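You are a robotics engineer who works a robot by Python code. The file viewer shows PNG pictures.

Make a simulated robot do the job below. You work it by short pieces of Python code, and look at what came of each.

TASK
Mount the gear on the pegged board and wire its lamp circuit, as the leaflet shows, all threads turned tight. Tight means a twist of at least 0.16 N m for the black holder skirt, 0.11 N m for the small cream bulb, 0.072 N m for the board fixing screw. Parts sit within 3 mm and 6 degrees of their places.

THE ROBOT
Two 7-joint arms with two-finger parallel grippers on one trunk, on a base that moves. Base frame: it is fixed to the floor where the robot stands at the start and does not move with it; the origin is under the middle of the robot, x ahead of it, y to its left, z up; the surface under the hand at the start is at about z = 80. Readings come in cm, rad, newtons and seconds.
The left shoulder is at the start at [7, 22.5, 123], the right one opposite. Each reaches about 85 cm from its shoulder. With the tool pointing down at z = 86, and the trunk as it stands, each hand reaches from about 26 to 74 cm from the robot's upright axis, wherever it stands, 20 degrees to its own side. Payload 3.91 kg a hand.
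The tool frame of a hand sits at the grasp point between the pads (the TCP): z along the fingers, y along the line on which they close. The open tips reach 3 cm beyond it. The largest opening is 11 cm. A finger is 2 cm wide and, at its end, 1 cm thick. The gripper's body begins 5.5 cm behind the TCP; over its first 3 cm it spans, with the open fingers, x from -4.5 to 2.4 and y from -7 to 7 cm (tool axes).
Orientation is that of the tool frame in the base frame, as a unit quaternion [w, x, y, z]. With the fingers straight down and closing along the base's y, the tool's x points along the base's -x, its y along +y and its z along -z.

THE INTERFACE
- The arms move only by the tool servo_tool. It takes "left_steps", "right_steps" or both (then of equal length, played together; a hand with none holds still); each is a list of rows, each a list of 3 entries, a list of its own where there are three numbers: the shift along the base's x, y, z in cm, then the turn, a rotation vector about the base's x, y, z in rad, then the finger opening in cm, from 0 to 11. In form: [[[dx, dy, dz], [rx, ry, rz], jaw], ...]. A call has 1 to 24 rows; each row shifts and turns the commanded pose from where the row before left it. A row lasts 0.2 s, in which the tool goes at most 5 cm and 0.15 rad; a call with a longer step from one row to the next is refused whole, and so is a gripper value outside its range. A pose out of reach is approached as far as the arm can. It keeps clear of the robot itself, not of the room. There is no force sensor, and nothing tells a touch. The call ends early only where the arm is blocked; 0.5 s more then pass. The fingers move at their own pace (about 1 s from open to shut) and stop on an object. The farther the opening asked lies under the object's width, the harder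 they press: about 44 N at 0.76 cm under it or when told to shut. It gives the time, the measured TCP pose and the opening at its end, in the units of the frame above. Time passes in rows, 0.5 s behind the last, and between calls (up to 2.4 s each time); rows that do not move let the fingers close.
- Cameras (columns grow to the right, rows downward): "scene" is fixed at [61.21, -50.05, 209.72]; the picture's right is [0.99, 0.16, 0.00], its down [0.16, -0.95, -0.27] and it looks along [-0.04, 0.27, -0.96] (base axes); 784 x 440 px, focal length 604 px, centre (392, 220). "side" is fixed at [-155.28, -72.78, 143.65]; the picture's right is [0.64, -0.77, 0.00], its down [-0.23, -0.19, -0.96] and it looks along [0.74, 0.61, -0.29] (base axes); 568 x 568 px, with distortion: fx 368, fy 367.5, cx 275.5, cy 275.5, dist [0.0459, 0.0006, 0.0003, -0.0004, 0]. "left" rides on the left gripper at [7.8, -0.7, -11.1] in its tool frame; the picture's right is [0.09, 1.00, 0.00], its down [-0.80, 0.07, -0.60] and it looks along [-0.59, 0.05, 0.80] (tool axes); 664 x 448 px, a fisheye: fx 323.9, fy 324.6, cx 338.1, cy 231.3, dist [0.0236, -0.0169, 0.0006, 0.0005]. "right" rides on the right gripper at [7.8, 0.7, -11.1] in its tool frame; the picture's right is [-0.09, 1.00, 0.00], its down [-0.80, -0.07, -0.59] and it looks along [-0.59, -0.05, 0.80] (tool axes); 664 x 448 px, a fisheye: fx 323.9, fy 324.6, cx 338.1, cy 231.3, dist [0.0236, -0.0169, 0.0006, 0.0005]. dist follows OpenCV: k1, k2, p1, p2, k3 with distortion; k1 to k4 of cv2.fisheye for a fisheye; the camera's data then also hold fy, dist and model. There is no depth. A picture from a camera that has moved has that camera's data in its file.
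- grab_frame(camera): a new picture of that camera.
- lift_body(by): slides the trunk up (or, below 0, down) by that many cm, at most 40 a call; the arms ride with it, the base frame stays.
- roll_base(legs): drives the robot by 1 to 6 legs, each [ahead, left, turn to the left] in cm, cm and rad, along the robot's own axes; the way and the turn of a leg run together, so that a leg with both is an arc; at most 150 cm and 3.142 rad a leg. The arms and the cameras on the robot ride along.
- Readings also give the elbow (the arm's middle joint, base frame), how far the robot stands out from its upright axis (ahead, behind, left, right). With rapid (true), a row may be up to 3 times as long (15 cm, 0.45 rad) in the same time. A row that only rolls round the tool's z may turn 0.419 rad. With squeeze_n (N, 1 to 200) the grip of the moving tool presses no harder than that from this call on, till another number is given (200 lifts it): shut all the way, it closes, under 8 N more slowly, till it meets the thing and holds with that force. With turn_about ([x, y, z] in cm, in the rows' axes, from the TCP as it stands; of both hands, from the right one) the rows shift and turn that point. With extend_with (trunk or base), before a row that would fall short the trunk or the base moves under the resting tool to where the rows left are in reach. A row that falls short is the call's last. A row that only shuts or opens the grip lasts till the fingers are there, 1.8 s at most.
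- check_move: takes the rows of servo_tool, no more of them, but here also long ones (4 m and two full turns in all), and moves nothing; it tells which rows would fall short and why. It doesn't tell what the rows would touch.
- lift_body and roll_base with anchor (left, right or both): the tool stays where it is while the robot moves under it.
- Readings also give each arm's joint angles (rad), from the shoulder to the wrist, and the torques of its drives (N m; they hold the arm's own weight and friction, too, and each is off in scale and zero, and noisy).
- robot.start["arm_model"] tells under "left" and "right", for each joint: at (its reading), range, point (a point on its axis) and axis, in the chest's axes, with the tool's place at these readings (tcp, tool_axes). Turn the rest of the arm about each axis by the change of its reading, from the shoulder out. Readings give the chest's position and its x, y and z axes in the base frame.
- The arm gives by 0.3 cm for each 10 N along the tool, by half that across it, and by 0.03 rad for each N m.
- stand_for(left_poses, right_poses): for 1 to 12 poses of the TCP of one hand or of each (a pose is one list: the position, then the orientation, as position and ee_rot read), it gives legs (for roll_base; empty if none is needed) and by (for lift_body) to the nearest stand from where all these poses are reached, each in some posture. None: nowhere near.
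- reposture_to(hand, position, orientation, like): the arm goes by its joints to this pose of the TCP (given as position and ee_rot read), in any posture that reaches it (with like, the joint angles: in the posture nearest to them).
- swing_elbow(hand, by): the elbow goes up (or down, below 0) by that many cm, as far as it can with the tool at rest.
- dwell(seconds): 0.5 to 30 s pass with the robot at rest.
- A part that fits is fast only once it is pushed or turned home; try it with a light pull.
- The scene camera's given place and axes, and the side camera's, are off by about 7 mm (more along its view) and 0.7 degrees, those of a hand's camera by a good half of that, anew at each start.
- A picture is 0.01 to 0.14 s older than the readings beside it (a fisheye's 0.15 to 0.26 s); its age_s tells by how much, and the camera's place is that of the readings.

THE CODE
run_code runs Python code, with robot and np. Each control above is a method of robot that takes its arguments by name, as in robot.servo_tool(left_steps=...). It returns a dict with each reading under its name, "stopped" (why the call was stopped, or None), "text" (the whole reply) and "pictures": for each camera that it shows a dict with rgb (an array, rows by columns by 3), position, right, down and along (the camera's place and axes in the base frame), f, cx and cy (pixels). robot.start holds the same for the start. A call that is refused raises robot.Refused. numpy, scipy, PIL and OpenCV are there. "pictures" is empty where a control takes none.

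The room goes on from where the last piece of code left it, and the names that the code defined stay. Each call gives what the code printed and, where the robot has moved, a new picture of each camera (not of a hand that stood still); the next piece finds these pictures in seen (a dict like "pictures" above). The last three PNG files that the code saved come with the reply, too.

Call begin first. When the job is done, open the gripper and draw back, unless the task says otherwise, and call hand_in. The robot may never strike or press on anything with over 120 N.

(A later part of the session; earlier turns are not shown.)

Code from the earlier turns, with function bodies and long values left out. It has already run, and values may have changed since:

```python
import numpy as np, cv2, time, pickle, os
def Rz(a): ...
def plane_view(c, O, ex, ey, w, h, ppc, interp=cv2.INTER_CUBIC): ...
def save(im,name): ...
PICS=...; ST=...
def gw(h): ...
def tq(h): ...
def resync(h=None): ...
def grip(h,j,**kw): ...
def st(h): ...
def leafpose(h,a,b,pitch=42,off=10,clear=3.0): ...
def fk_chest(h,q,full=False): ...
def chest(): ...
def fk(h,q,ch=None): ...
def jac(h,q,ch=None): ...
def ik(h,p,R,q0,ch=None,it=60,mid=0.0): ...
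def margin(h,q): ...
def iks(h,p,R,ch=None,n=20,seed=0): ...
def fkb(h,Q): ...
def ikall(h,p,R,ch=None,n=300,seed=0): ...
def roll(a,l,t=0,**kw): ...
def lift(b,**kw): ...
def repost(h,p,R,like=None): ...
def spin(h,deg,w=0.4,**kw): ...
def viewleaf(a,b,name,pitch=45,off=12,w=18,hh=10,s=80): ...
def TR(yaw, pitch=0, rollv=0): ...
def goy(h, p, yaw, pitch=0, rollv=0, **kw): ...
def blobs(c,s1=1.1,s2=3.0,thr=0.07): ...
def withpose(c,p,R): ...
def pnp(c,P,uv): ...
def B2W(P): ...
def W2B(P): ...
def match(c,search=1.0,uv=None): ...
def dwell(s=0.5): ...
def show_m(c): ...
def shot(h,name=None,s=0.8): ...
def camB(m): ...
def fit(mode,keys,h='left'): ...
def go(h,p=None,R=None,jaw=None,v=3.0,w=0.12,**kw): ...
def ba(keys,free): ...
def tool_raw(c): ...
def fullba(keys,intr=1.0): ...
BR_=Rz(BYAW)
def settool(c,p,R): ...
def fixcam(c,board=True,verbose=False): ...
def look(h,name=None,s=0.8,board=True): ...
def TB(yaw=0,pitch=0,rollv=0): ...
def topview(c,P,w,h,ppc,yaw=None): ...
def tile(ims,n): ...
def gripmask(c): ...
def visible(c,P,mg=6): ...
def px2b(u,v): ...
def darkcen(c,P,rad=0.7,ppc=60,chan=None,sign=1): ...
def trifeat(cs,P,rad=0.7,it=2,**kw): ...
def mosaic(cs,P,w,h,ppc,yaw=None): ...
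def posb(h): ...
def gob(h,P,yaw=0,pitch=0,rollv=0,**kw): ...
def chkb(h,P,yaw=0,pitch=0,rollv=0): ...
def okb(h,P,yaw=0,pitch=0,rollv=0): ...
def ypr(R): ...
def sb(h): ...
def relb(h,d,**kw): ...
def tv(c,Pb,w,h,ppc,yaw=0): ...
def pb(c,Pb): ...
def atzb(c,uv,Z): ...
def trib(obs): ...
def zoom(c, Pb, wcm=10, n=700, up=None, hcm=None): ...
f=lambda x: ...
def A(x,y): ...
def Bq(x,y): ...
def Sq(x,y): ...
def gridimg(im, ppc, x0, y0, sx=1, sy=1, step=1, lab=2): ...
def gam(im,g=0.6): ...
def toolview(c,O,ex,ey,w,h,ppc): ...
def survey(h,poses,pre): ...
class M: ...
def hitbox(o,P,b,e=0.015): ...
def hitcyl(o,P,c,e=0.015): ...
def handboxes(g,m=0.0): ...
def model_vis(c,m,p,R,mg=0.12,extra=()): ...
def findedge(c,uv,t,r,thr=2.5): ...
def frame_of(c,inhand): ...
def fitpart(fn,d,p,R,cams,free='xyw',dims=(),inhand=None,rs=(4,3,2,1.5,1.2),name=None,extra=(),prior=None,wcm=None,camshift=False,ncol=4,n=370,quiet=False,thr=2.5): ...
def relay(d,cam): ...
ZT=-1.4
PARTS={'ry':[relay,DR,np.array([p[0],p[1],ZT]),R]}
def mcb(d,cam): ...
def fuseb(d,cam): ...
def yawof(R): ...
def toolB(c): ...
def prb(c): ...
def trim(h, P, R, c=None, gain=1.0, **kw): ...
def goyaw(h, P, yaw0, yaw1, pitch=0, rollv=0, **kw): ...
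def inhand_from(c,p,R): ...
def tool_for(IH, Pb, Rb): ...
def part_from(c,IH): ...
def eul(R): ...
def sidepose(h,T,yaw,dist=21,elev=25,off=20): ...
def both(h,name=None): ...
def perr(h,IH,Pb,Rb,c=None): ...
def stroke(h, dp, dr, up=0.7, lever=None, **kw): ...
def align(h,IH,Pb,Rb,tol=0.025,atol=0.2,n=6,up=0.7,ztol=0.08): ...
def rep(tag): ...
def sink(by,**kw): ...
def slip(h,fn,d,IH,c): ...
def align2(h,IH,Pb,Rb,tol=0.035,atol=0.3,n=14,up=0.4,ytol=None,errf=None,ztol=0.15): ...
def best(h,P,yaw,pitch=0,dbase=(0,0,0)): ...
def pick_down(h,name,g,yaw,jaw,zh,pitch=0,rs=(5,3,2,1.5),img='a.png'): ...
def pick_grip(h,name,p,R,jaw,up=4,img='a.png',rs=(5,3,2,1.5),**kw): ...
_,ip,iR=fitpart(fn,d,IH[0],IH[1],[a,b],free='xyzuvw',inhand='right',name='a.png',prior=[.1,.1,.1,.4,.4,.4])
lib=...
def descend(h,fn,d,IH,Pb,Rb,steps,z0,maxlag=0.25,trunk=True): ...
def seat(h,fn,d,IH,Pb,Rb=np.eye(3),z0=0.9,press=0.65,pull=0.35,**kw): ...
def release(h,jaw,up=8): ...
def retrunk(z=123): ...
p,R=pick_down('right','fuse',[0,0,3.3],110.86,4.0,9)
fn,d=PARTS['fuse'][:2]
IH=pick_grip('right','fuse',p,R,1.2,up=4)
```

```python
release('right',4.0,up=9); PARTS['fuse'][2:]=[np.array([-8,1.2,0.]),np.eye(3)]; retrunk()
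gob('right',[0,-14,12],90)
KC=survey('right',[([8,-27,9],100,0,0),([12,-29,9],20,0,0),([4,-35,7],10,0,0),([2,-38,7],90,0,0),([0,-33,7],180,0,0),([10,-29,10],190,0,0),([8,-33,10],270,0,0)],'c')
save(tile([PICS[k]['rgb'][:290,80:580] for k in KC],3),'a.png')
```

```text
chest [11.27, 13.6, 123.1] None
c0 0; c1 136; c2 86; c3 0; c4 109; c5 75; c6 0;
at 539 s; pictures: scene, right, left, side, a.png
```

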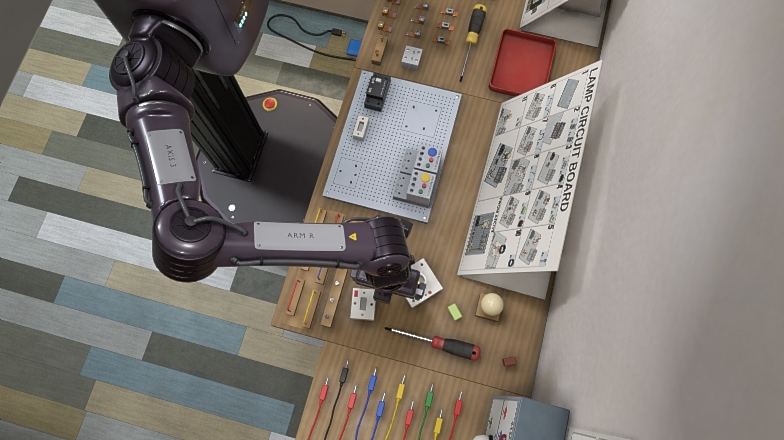

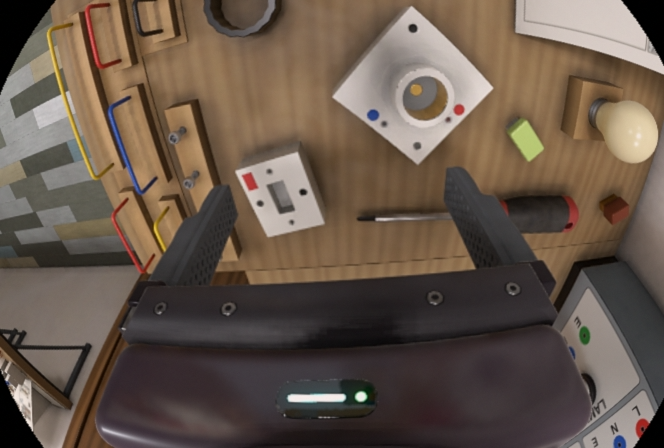

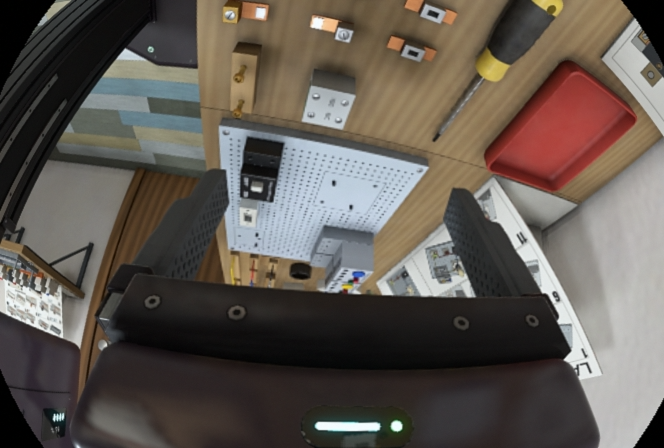

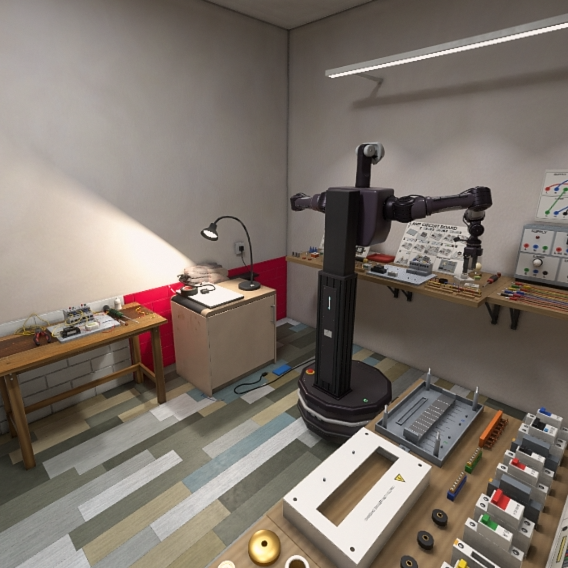

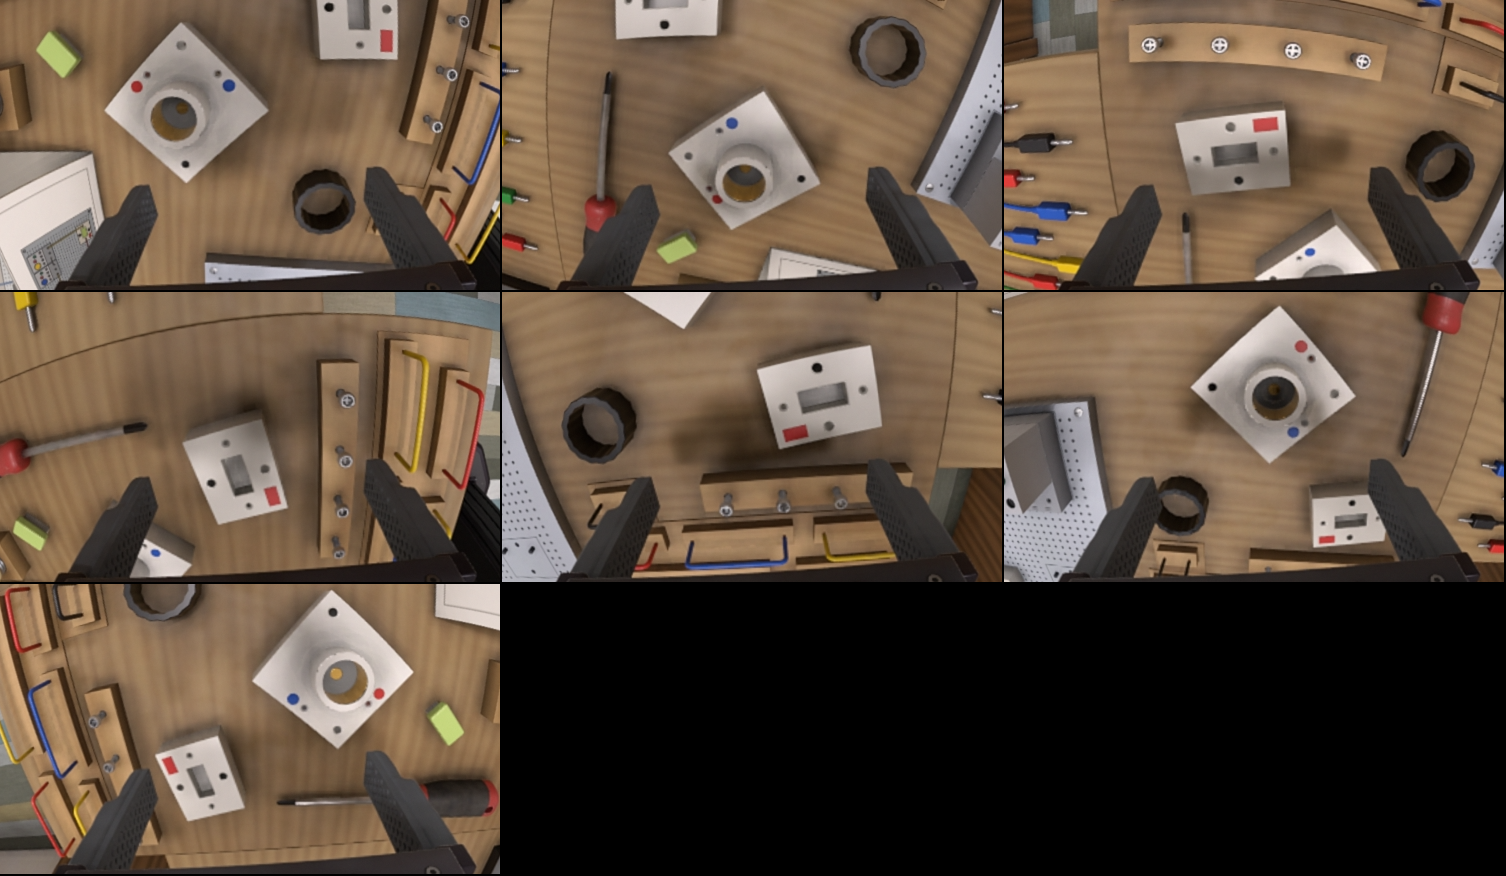

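```python
ims=[gridimg(tv(PICS[k],[13.5,-29.5,0.73],12,12,41),41,-29.5,13.5,-1,-1,lab=1) for k in ('c0','c5','c6')]+[gridimg(tv(PICS[k],[3.5,-36.5,0.73],8,8,61.5),61.5,-36.5,3.5,-1,-1,lab=1) for k in ('c2','c3','c4')]
save(tile(ims,3),'a.png')
```

```text
at 539 s; pictures: a.png
```

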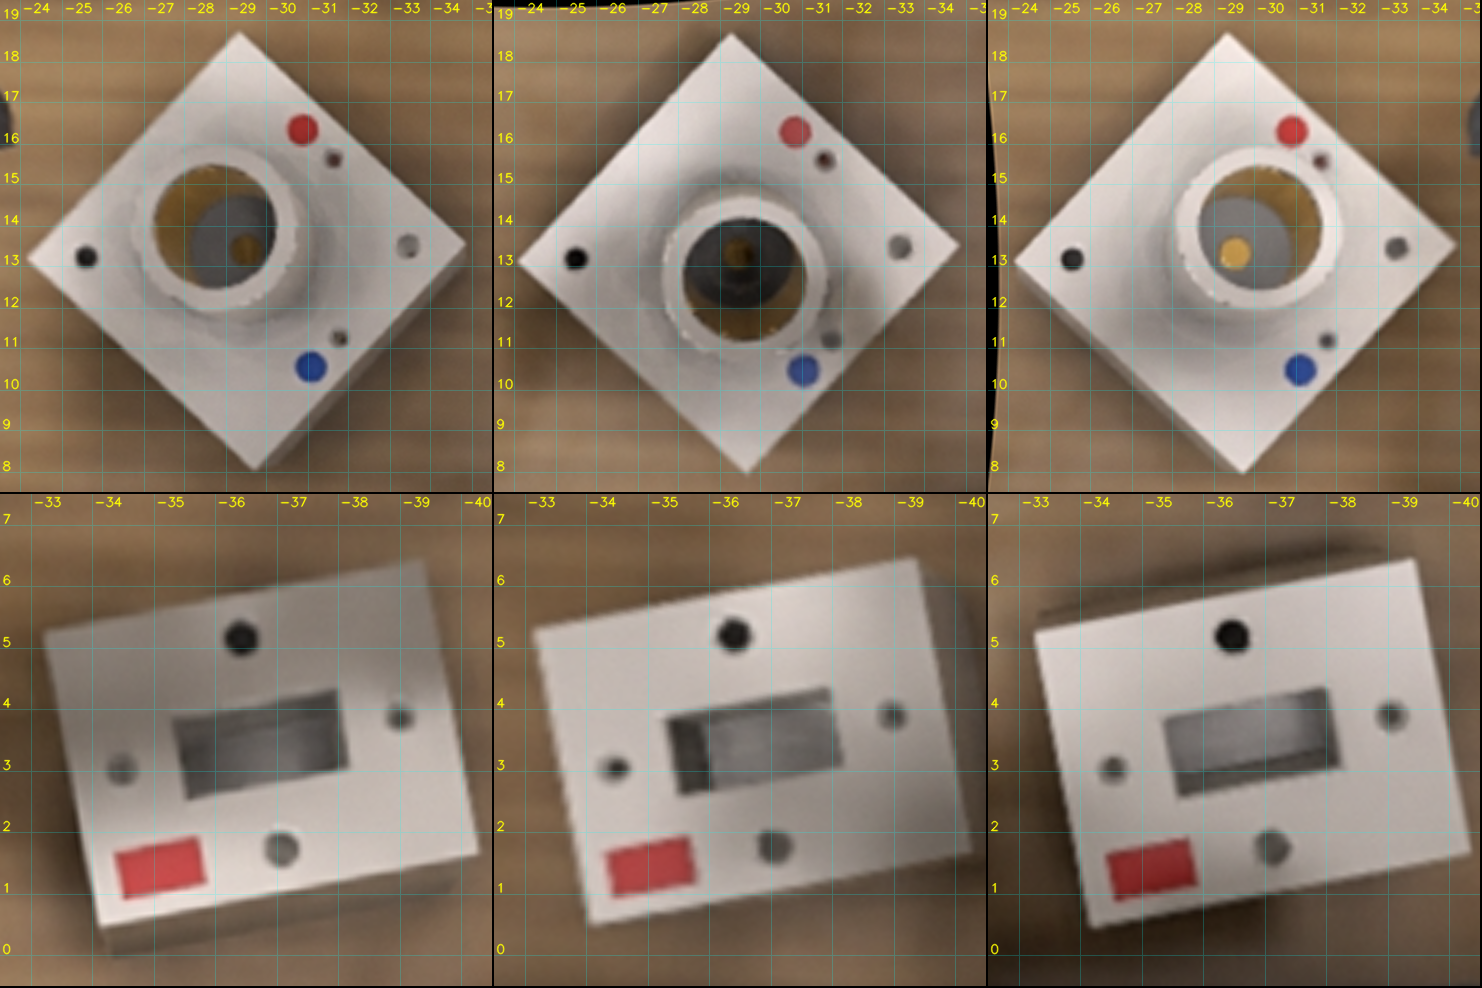

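```python
def holder(d,cam):
    m=M(cam); L=d['L']/2; H=d['H']
    m.box(-L,L,-L,L,0,H); m.cyl(0,0,d['r'],H,d['T'],20,4,bottom=False); m.circle(0,0,d['T'],d['ri'],20)
    for s in (-1,1): m.circle(s*d['s'],s*d['s'],H,d['hr'],10)
    m.circle(0,-d['k'],H,d['kr'],8); m.circle(-d['k'],0,H,d['kr'],8); m.circle(1,-d['k'],H,d['dr'],10); m.circle(-d['k'],1,H,d['dr'],10)
    return m
def switch(d,cam):
    m=M(cam); L=d['L']/2; W=d['W']/2; H=d['H']
    m.box(-W,W,-L,L,0,H); m.rect(-d['a'],d['a'],-d['b'],d['b'],H,8)
    for s in (-1,1): m.circle(0,s*d['sy'],H,d['sr'],8); m.circle(s*d['s'],0,H,d['hr'],10)
    m.rect(d['r0'],d['r1'],d['r2'],d['r3'],H,4)
    return m
DH=dict(L=7.55,H=2.13,r=1.9,ri=1.4,T=4.0,s=2.8,hr=0.28,k=3.1,kr=0.2,dr=0.38)
cs=[PICS[k] for k in ('c0','c1','c5','c6','a1','s0')]
d,p,R=fitpart(holder,DH,[13.35,-29.45,ZT],Rz(46.7),cs,rs=(4,3),camshift=True)
d,p,R=fitpart(holder,d,p,R,cs,dims=list(DH),rs=(5,3,2,1.5,1.2),name='a.png',camshift=True,ncol=6,n=250); DH=d; PARTS['holder']=[holder,DH,p,R]
DS=dict(L=6.3,W=4.9,H=2.13,a=0.65,b=1.35,sy=2.3,sr=0.2,s=1.75,hr=0.28,r0=-2.1,r1=-1.3,r2=1.3,r3=2.7)
cs=[PICS[k] for k in ('c2','c3','c4','c5','c6')]
d,p,R=fitpart(switch,DS,[3.47,-36.7,ZT],Rz(10.7),cs,rs=(4,3),camshift=True)
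d,p,R=fitpart(switch,d,p,R,cs,dims=list(DS),rs=(4,3,2,1.5,1.2),name='b.png',camshift=True,ncol=6,n=250); DS=d; PARTS['switch']=[switch,DS,p,R]
```

```text
fit p [ 13.323 -29.446  -1.4  ] zxy [46.947  0.     0.   ] {} sd [0.006 0.006 0.    0.    0.    0.081] 155/162:0.33 173/176:0.50 160/162:0.47 153/162:0.43 141/151:0.48 152/162:0.54
fit p [ 13.323 -29.447  -1.4  ] zxy [46.987  0.     0.   ] {'L': 7.619, 'H': 2.133, 'r': 1.777, 'ri': 1.33, 'T': 4.545, 's': 2.793, 'hr': 0.26, 'k': 3.106, 'kr': 0.194, 'dr': 0.373} sd [0.003 0.003 0.    0.    0.    0.036] 156/162:0.13 160/174:0.25 160/162:0.19 153/162:0.13 142/149:0.15 150/162:0.16
fit p [  3.454 -36.77   -1.4  ] zxy [10.799  0.     0.   ] {} sd [0.005 0.005 0.    0.    0.    0.116] 140/142:0.34 153/156:0.23 141/142:0.31 128/130:0.29 154/156:0.20
fit p [  3.455 -36.769  -1.4  ] zxy [10.821  0.     0.   ] {'L': 6.292, 'W': 4.893, 'H': 2.117, 'a': 0.662, 'b': 1.36, 'sy': 2.291, 'sr': 0.194, 's': 1.749, 'hr': 0.257, 'r0': -2.095, 'r1': -1.315, 'r2': 1.311, 'r3': 2.664} sd [0.003 0.004 0.    0.    0.    0.066] 137/142:0.32 141/156:0.16 137/142:0.26 119/131:0.20 146/156:0.15
at 539 s; pictures: a.png, b.png
```

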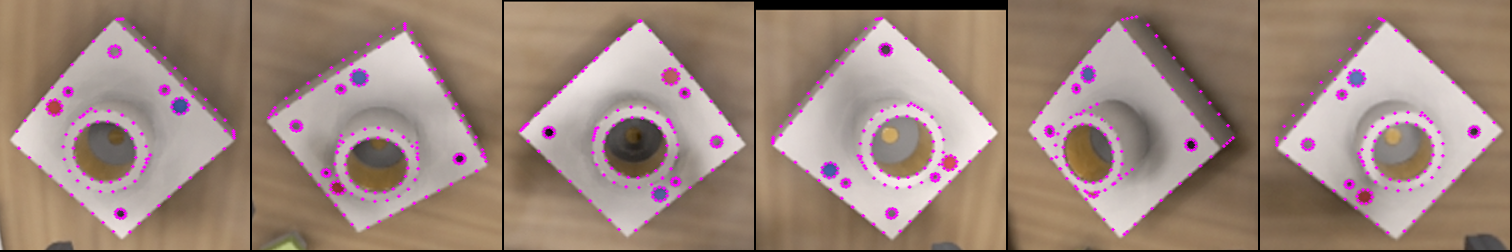

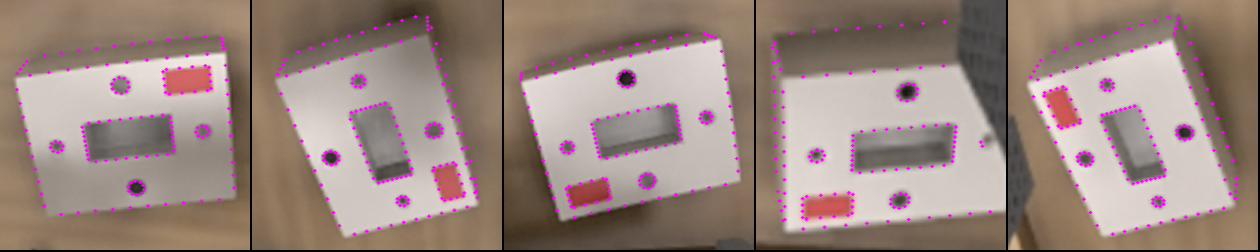

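```python
gob('right',[11,-30,11],190)
p,R=pick_down('right','holder',[0,0,3.35],136.99,9.4,9.5); fn,d=PARTS['holder'][:2]
```

```text
fit p [ 13.353 -29.427  -1.4  ] zxy [46.984  0.     0.   ] {} sd [0.005 0.005 0.    0.    0.    0.099] 156/162:0.17
moved [0.03  0.021 0.   ]
right tool [ 13.179 -29.417   1.952] ypr [137.302   0.233  -0.21 ] gw 9.43 dots 0
fit p [ 13.358 -29.459  -1.4  ] zxy [47.07  0.    0.  ] {} sd [0.004 0.004 0.    0.    0.    0.098] 145/156:0.39
grasp error [ 0.179 -0.042 -0.002]
at 547 s; pictures: scene, right, side, a.png
```

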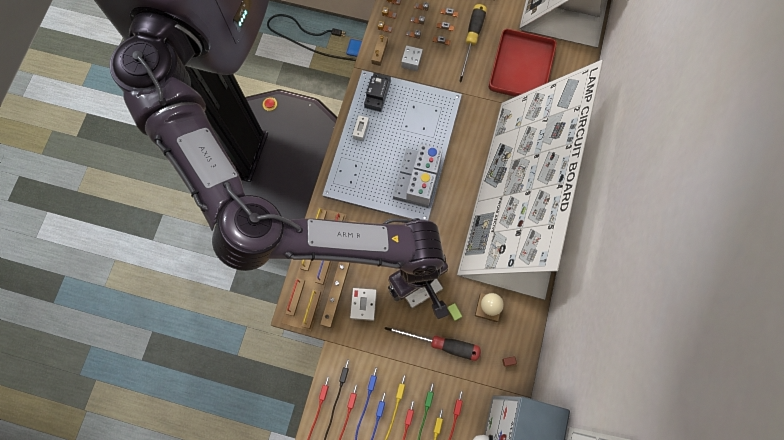

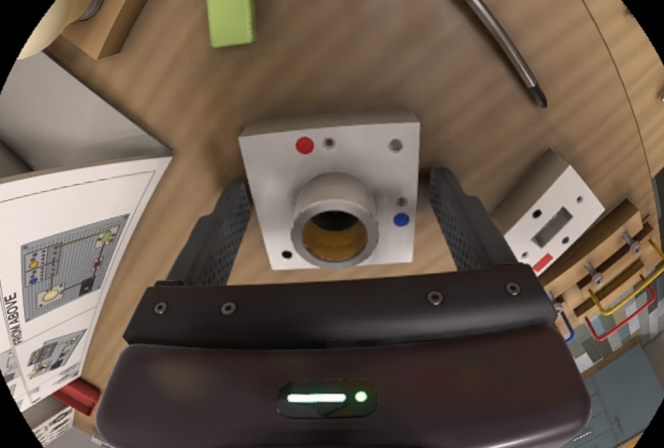

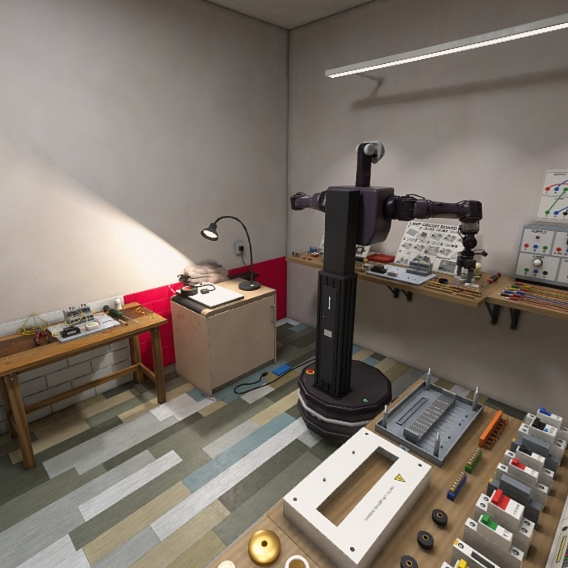

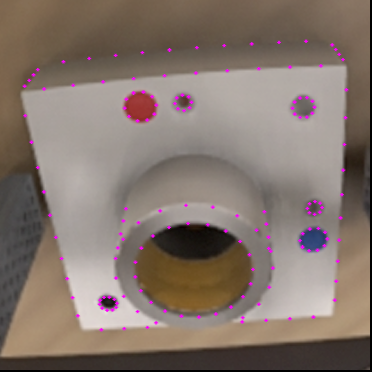

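```python
IH=pick_grip('right','holder',p,R,6.4,up=4)
if abs(gw('right')-7.6)<0.2:
    relb('right',[-3,0,8.5],v=2)
    TP,TRr=tool_for(IH,[4.5,7.6,2.0],np.eye(3)); print(TP,ypr(TRr))
    go('right',B2W([2,-12,14.5]),TRr); go('right',B2W([TP[0],TP[1],14]),TRr); go('right',B2W(TP),TRr,v=1.5)
    z,c=seat('right',fn,d,IH,[4.5,7.6,0])
```

```text
right tool [ 13.196 -29.371   1.904] ypr [137.296   0.223  -0.229] gw 7.58 dots 0
fit p [0.137 0.013 3.356] zxy  {} sd [0.008 0.007 0.012 0.118 0.11  0.087] 145/150:0.30
in hand [0.163 0.017 3.304] -> [0.137 0.013 3.356] [0.004 0.004 0.045] gw 7.58
[4.499 7.75  5.356] [90.219  0.219 -0.225]
align [0.2  0.13 0.11 0.09 0.08 0.08 0.06 0.08 0.18 0.08 0.06 0.04 0.1  0.13 0.07] err [ 0.069 -0.002  0.072] [ 0.006 -0.121  0.059] dots 185
cmd z 0.45 part-seat [-0.017  0.041  0.461] [-0.  -0.   0.1] slip [-0.    0.02 -0.04] gw 7.58 tq [17.2  2.8  6.3 -1.8  0.1]
cmd z 0.20 part-seat [-0.033 -0.012  0.275] [-0.1  0.   0. ] slip [ 0.    0.   -0.03] gw 7.58 tq [16.4  2.4  6.  -1.  -0.1]
cmd z 0.00 part-seat [-0.021 -0.007  0.031] [-0.1  0.   0.1] slip [ 0.    0.   -0.02] gw 7.58 tq [17.   3.   5.8 -1.7  0. ]
cmd z -0.33 part-seat [-0.03   0.04   0.029] [-0.   0.1  0. ] slip [-0.   -0.01 -0.02] gw 7.58 tq [14.3  2.6  4.9 -1.1  0.4]
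cmd z -0.65 part-seat [0.003 0.041 0.027] [-0.  0. -0.] slip [ 0.    0.   -0.03] gw 7.58 tq [11.4  1.5  3.4 -1.8  0. ]
cmd z 0.00 part-seat [-0.033  0.019  0.04 ] [-0.1 -0.   0.1] slip [ 0.   -0.   -0.02] gw 7.58 tq [16.8  2.4  6.3 -1.   0. ]
cmd z 0.35 part-seat [-0.033  0.027  0.388] [-0.1 -0.  -0. ] slip [-0.    0.03 -0.03] gw 7.58 tq [16.8  2.4  6.4 -0.9 -0.1]
cmd z 0.00 part-seat [-0.033  0.021  0.074] [-0.1 -0.   0. ] slip [ 0.    0.01 -0.02] gw 7.58 tq [16.9  1.7  6.2 -0.8 -0. ]
at 601 s; pictures: scene, right, left, side, a.png
```

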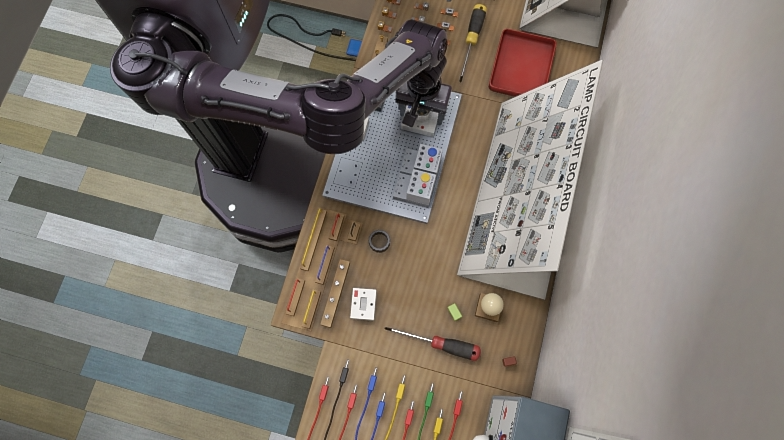

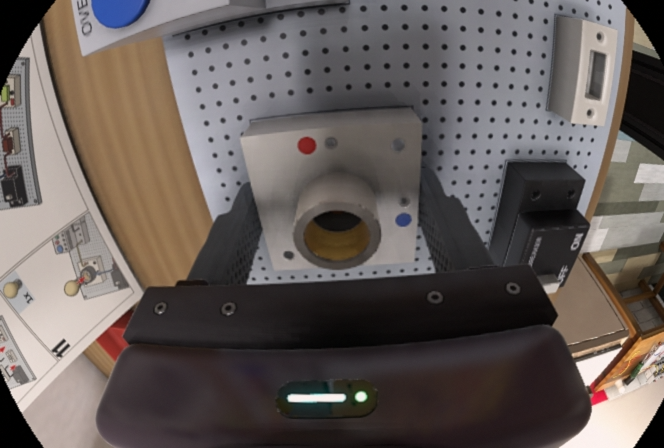

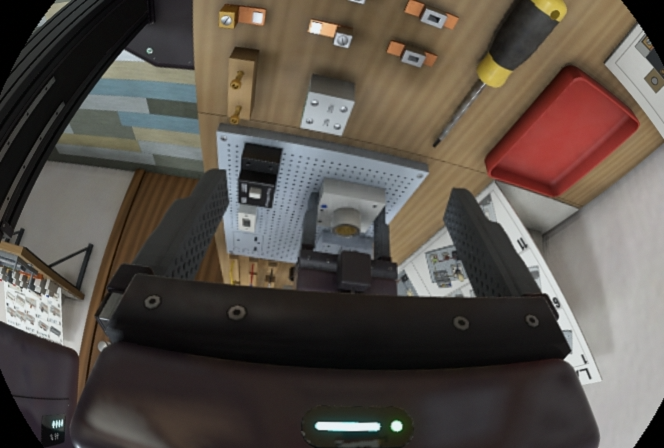

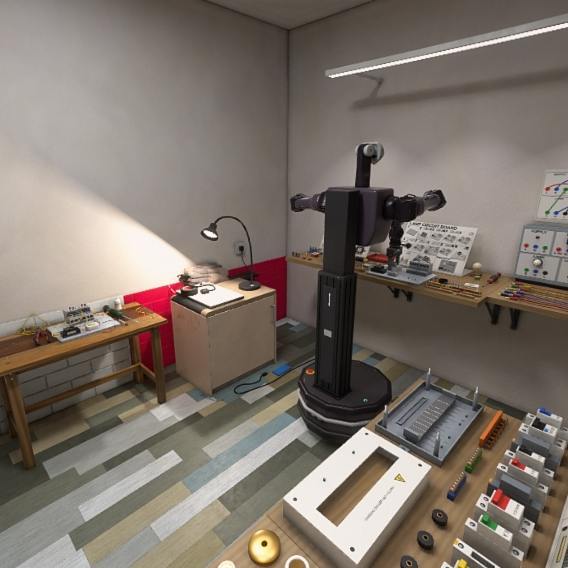

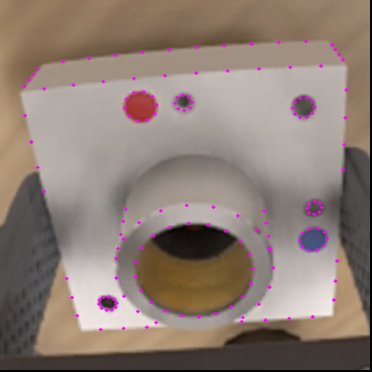

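```python
z,c=descend('right',fn,d,IH,[4.5,7.6,0],np.eye(3),[0.15],z,maxlag=9)
release('right',9.2,up=11); PARTS['holder'][2:]=[np.array([4.5,7.6,0.]),np.eye(3)]; retrunk()
c=look('right'); fitpart(holder,DH,[4.5,7.6,0],np.eye(3),[c],free='xyzw')
gob('right',[0,-14,14],140)
p,R=pick_down('right','switch',[0,0,3.35],190.8,8.0,9); fn,d=PARTS['switch'][:2]
```

```text
cmd z -0.15 part-seat [-0.018  0.038  0.025] [-0.  0.  0.] slip [ 0.    0.01 -0.02] gw 7.58 tq [15.6  2.3  4.8 -1.7 -0.2]
fit p [ 4.482  7.631 -0.003] zxy [-0.027  0.     0.   ] {} sd [0.005 0.009 0.027 0.    0.    0.094] 158/162:0.17
fit p [  3.456 -36.777  -1.4  ] zxy [10.923  0.     0.   ] {} sd [0.005 0.005 0.    0.    0.    0.158] 139/142:0.18
moved [ 0.001 -0.008  0.   ]
right tool [  3.254 -36.748   1.995] ypr [-169.468   -0.266    0.435] gw 7.99 dots 35
fit p [  3.456 -36.737  -1.4  ] zxy [11.157  0.     0.   ] {} sd [0.005 0.005 0.    0.    0.    0.148] 134/142:0.40
grasp error [ 0.201  0.011 -0.045]
at 615 s; pictures: scene, right, side, a.png
```

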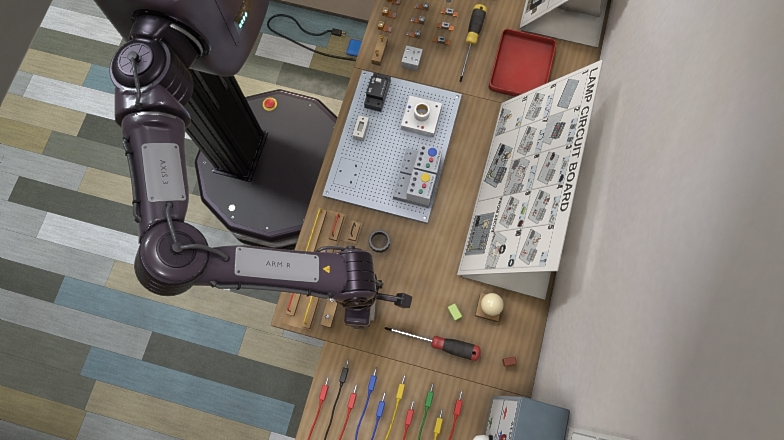

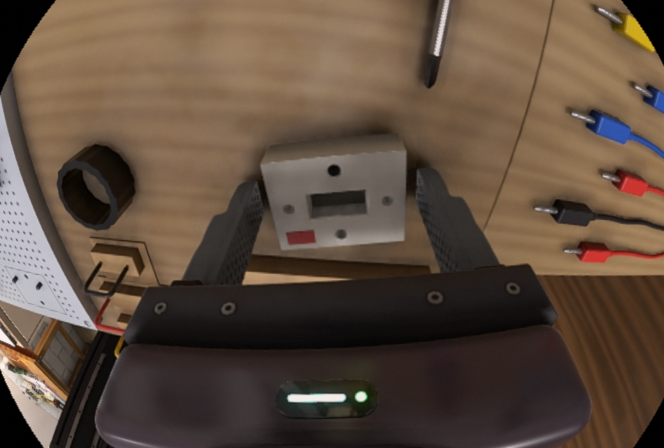

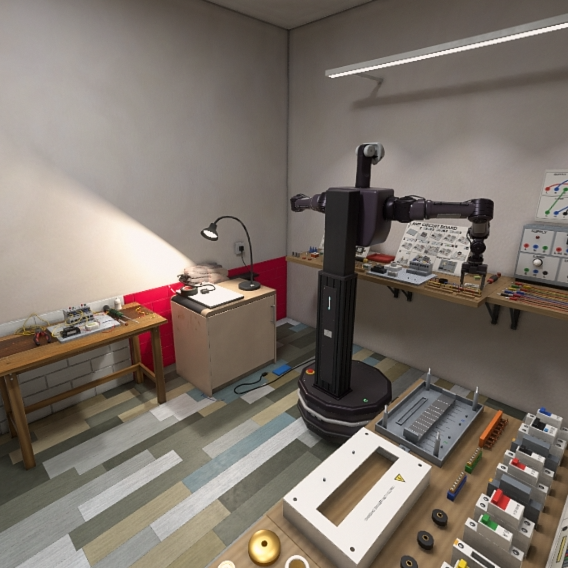

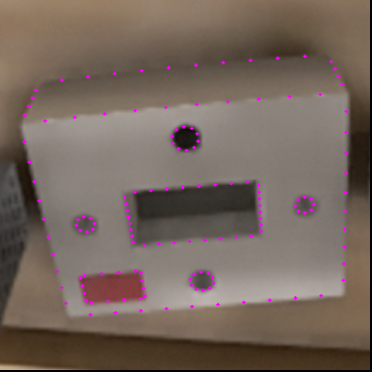

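```python
IH=pick_grip('right','switch',p,R,5.1,up=4)
if abs(gw('right')-6.3)<0.2:
    relb('right',[0,0,4],v=2)
    TP,TRr=tool_for(IH,[-8,-9.5,2.0],np.eye(3)); print(TP,ypr(TRr))
    go('right',B2W([TP[0],TP[1],10]),TRr); go('right',B2W(TP),TRr,v=1.5)
    z,c=align2('right',IH,[-8,-9.5,0.9],np.eye(3),n=20,tol=0.04)
    z,c=descend('right',fn,d,IH,[-8,-9.5,0],np.eye(3),[z-0.45,0.25,0.2,0.3],z,maxlag=0.35)
```

```text
right tool [  3.246 -36.828   2.003] ypr [-169.514   -0.326    0.356] gw 6.25 dots 36
fit p [ 0.244 -0.015  3.37 ] zxy  {} sd [0.011 0.008 0.017 0.231 0.2   0.141] 121/130:0.32
in hand [ 0.226 -0.016  3.402] -> [ 0.244 -0.015  3.37 ] [-0.007 -0.194 -0.06 ] gw 6.25
[-8.236 -9.493  5.371] [179.668  -0.132   0.349]
align [0.09 0.06 0.06 0.05 0.03] err [-0.033 -0.001 -0.015] [-0.187  0.116 -0.221] dots 295
cmd z 0.45 part-seat [ 0.036 -0.019  0.476] [ 0.2  0.2 -0.1] slip [0.01 0.01 0.03] gw 6.25 tq [12.2  2.   5.5  0.9 -0.1]
cmd z 0.20 part-seat [0.034 0.008 0.22 ] [ 0.2  0.2 -0.1] slip [ 0.14 -0.02  0.18] gw 6.25 tq [12.3  1.9  5.5  1.1 -0. ]
cmd z 0.00 part-seat [ 0.036 -0.018  0.048] [ 0.2  0.2 -0.1] slip [0.01 0.   0.04] gw 6.25 tq [12.2  2.   5.4  1.  -0.2]
cmd z -0.30 part-seat [ 0.033 -0.01   0.028] [0.3 0.  0.2] slip [-0.    0.01  0.02] gw 6.25 tq [9.4 1.7 3.5 0.7 0.4]
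at 638 s; pictures: scene, right, left, side, a.png
```

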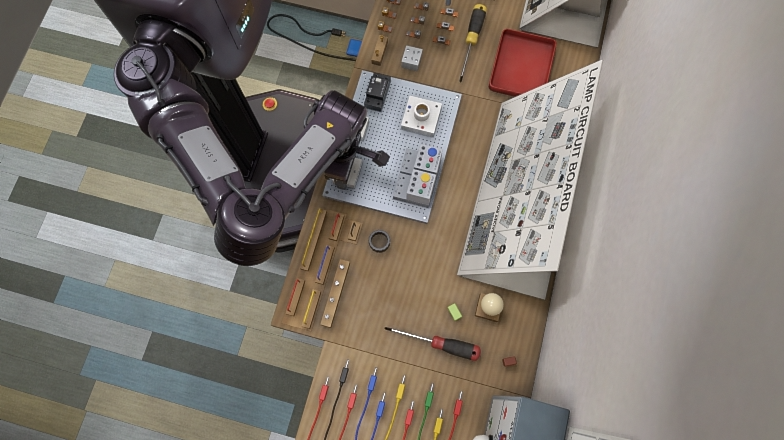

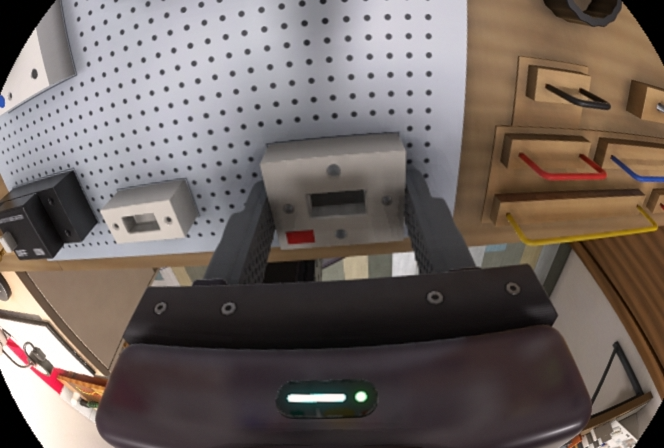

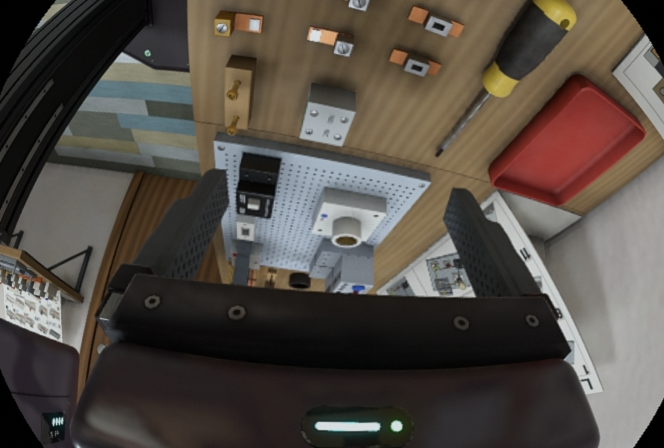

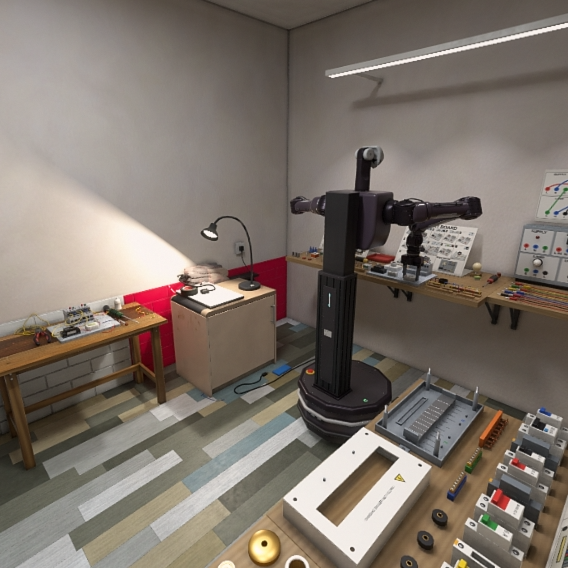

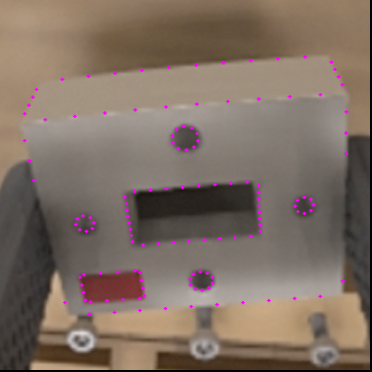

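```python
sink(0.2); release('right',8.0,up=7); PARTS['switch'][2:]=[np.array([-8,-9.5,0.]),np.eye(3)]; retrunk()
c=look('right'); _,p,R=fitpart(switch,DS,[-8,-9.5,0],np.eye(3),[c],free='xyzw'); PARTS['switch'][2:]=[p*[1,1,0],R]
KD=survey('right',[([-3,-29,7],180,0,0),([1,-35,6.5],180,-35,0),([-4,-38,7],180,0,0),([-3,-34,7],100,0,0),([2,-35,6.5],10,5,0),([11,-39.5,4.5],10,0,0),([13,-38,5],90,0,0),([22,-37,8],90,0,0)],'d')
save(tile([PICS[k]['rgb'][:290,80:580] for k in KD],3),'a.png')
```

```text
chest [11.17, 13.62, 123.07] None
fit p [-7.96  -9.518  0.064] zxy [-0.262  0.     0.   ] {} sd [0.013 0.005 0.032 0.    0.    0.144] 135/142:0.23
d0 178; d1 27; d2 53; d3 0; d4 96; d5 0; d6 0; d7 0;
at 667 s; pictures: scene, right, left, side, a.png
```

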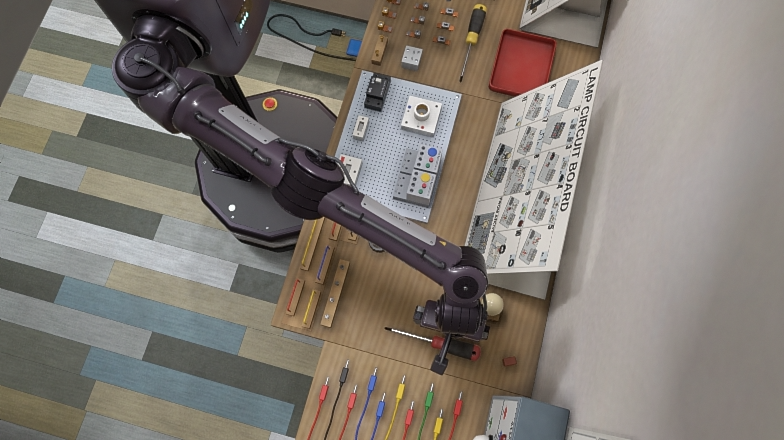

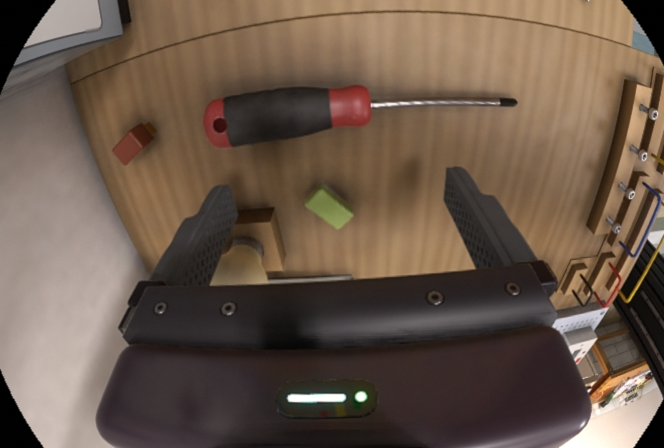

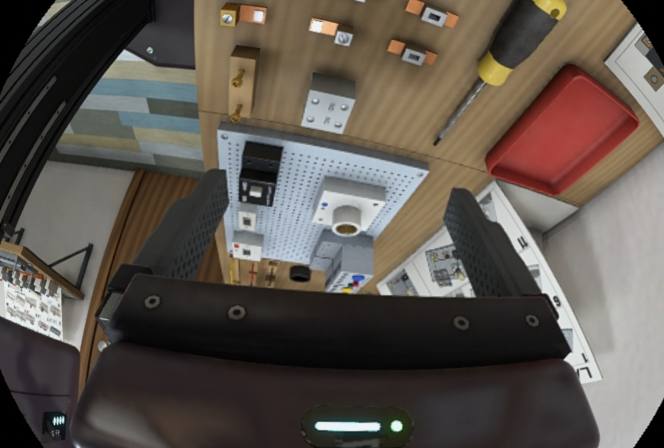

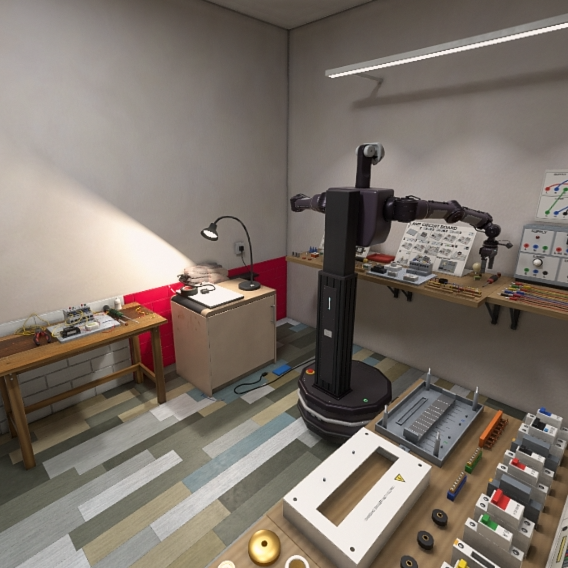

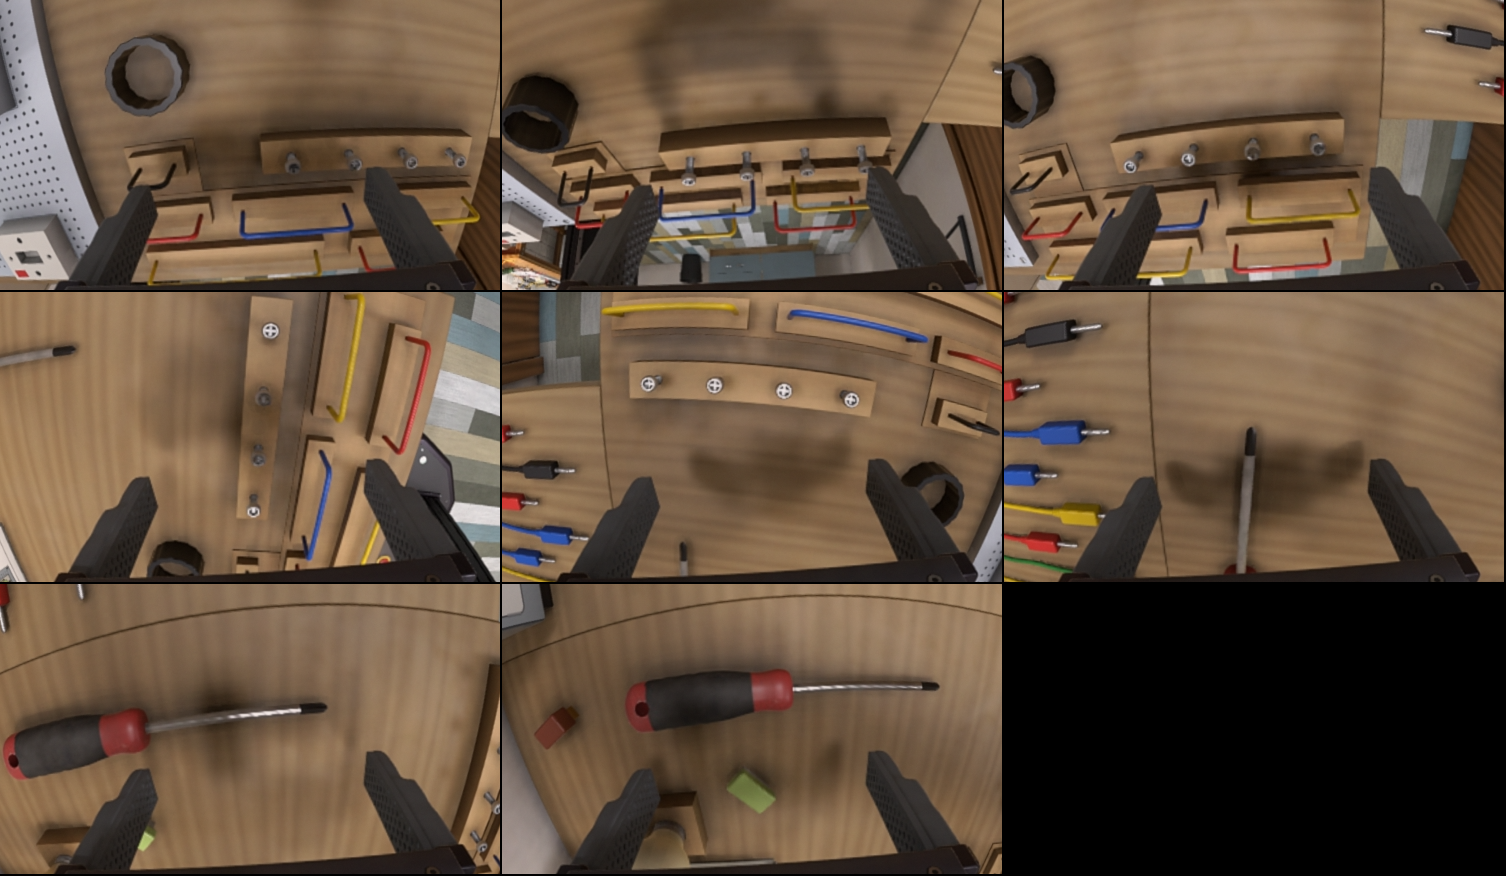

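```python
gob('right',[14,-34,12],90)
H4=[(851,399),(784,391),(714,385),(648,384)]; H1=[(689,178),(747,173),(808,169),(866,165)]
SH=[]
for a_,b_ in zip(H4,H1):
    P,e=trib([(PICS['d4'],(a_[0]-502+80,a_[1]-292)),(PICS['d1'],(b_[0]-502+80,b_[1]))]); print(P,e); SH.append(P)
ims=[zoom(PICS['d4'],SH[i],2.2,300,up=[1,0,0]) for i in range(4)]+[zoom(PICS['d3'],SH[3],2.2,300,up=[1,0,0])]
ims+=[gridimg(plane_view(PICS[k],B2W(SH[i]*[1,1,0]+[0,0,0.8]),BR_@[0,1,0],[0,0,-1],3,5.5,100),100,0,0.8,1,-1,0.5,1) for k,i in (('d1',0),('d1',1),('d1',2),('d2',2),('d0',0))]
save(tile(ims,5),'a.png')
ims=[gridimg(tv(PICS[k],[20,-40,0],5,24,62),62,-40,20,-1,-1,lab=1).transpose(1,0,2)[::-1] for k in ('d6','d7')]
ims=[gridimg(plane_view(PICS[k],B2W([20,-40,0]),BR_@[1,0,0],BR_@[0,-1,0],24,5,62),62,20,-40,1,-1,lab=1) for k in ('d6','d7','s0')]
save(tile(ims,1),'b.png')
```

```text
[ -2.979 -30.578   1.601] [0.85, 0.74]
[ -2.922 -34.184   1.628] [0.68, 0.59]
[ -2.936 -37.842   1.615] [0.63, 0.55]
[ -2.886 -41.466   1.546] [0.13, 0.12]
at 669 s; pictures: scene, right, side, a.png, b.png
```

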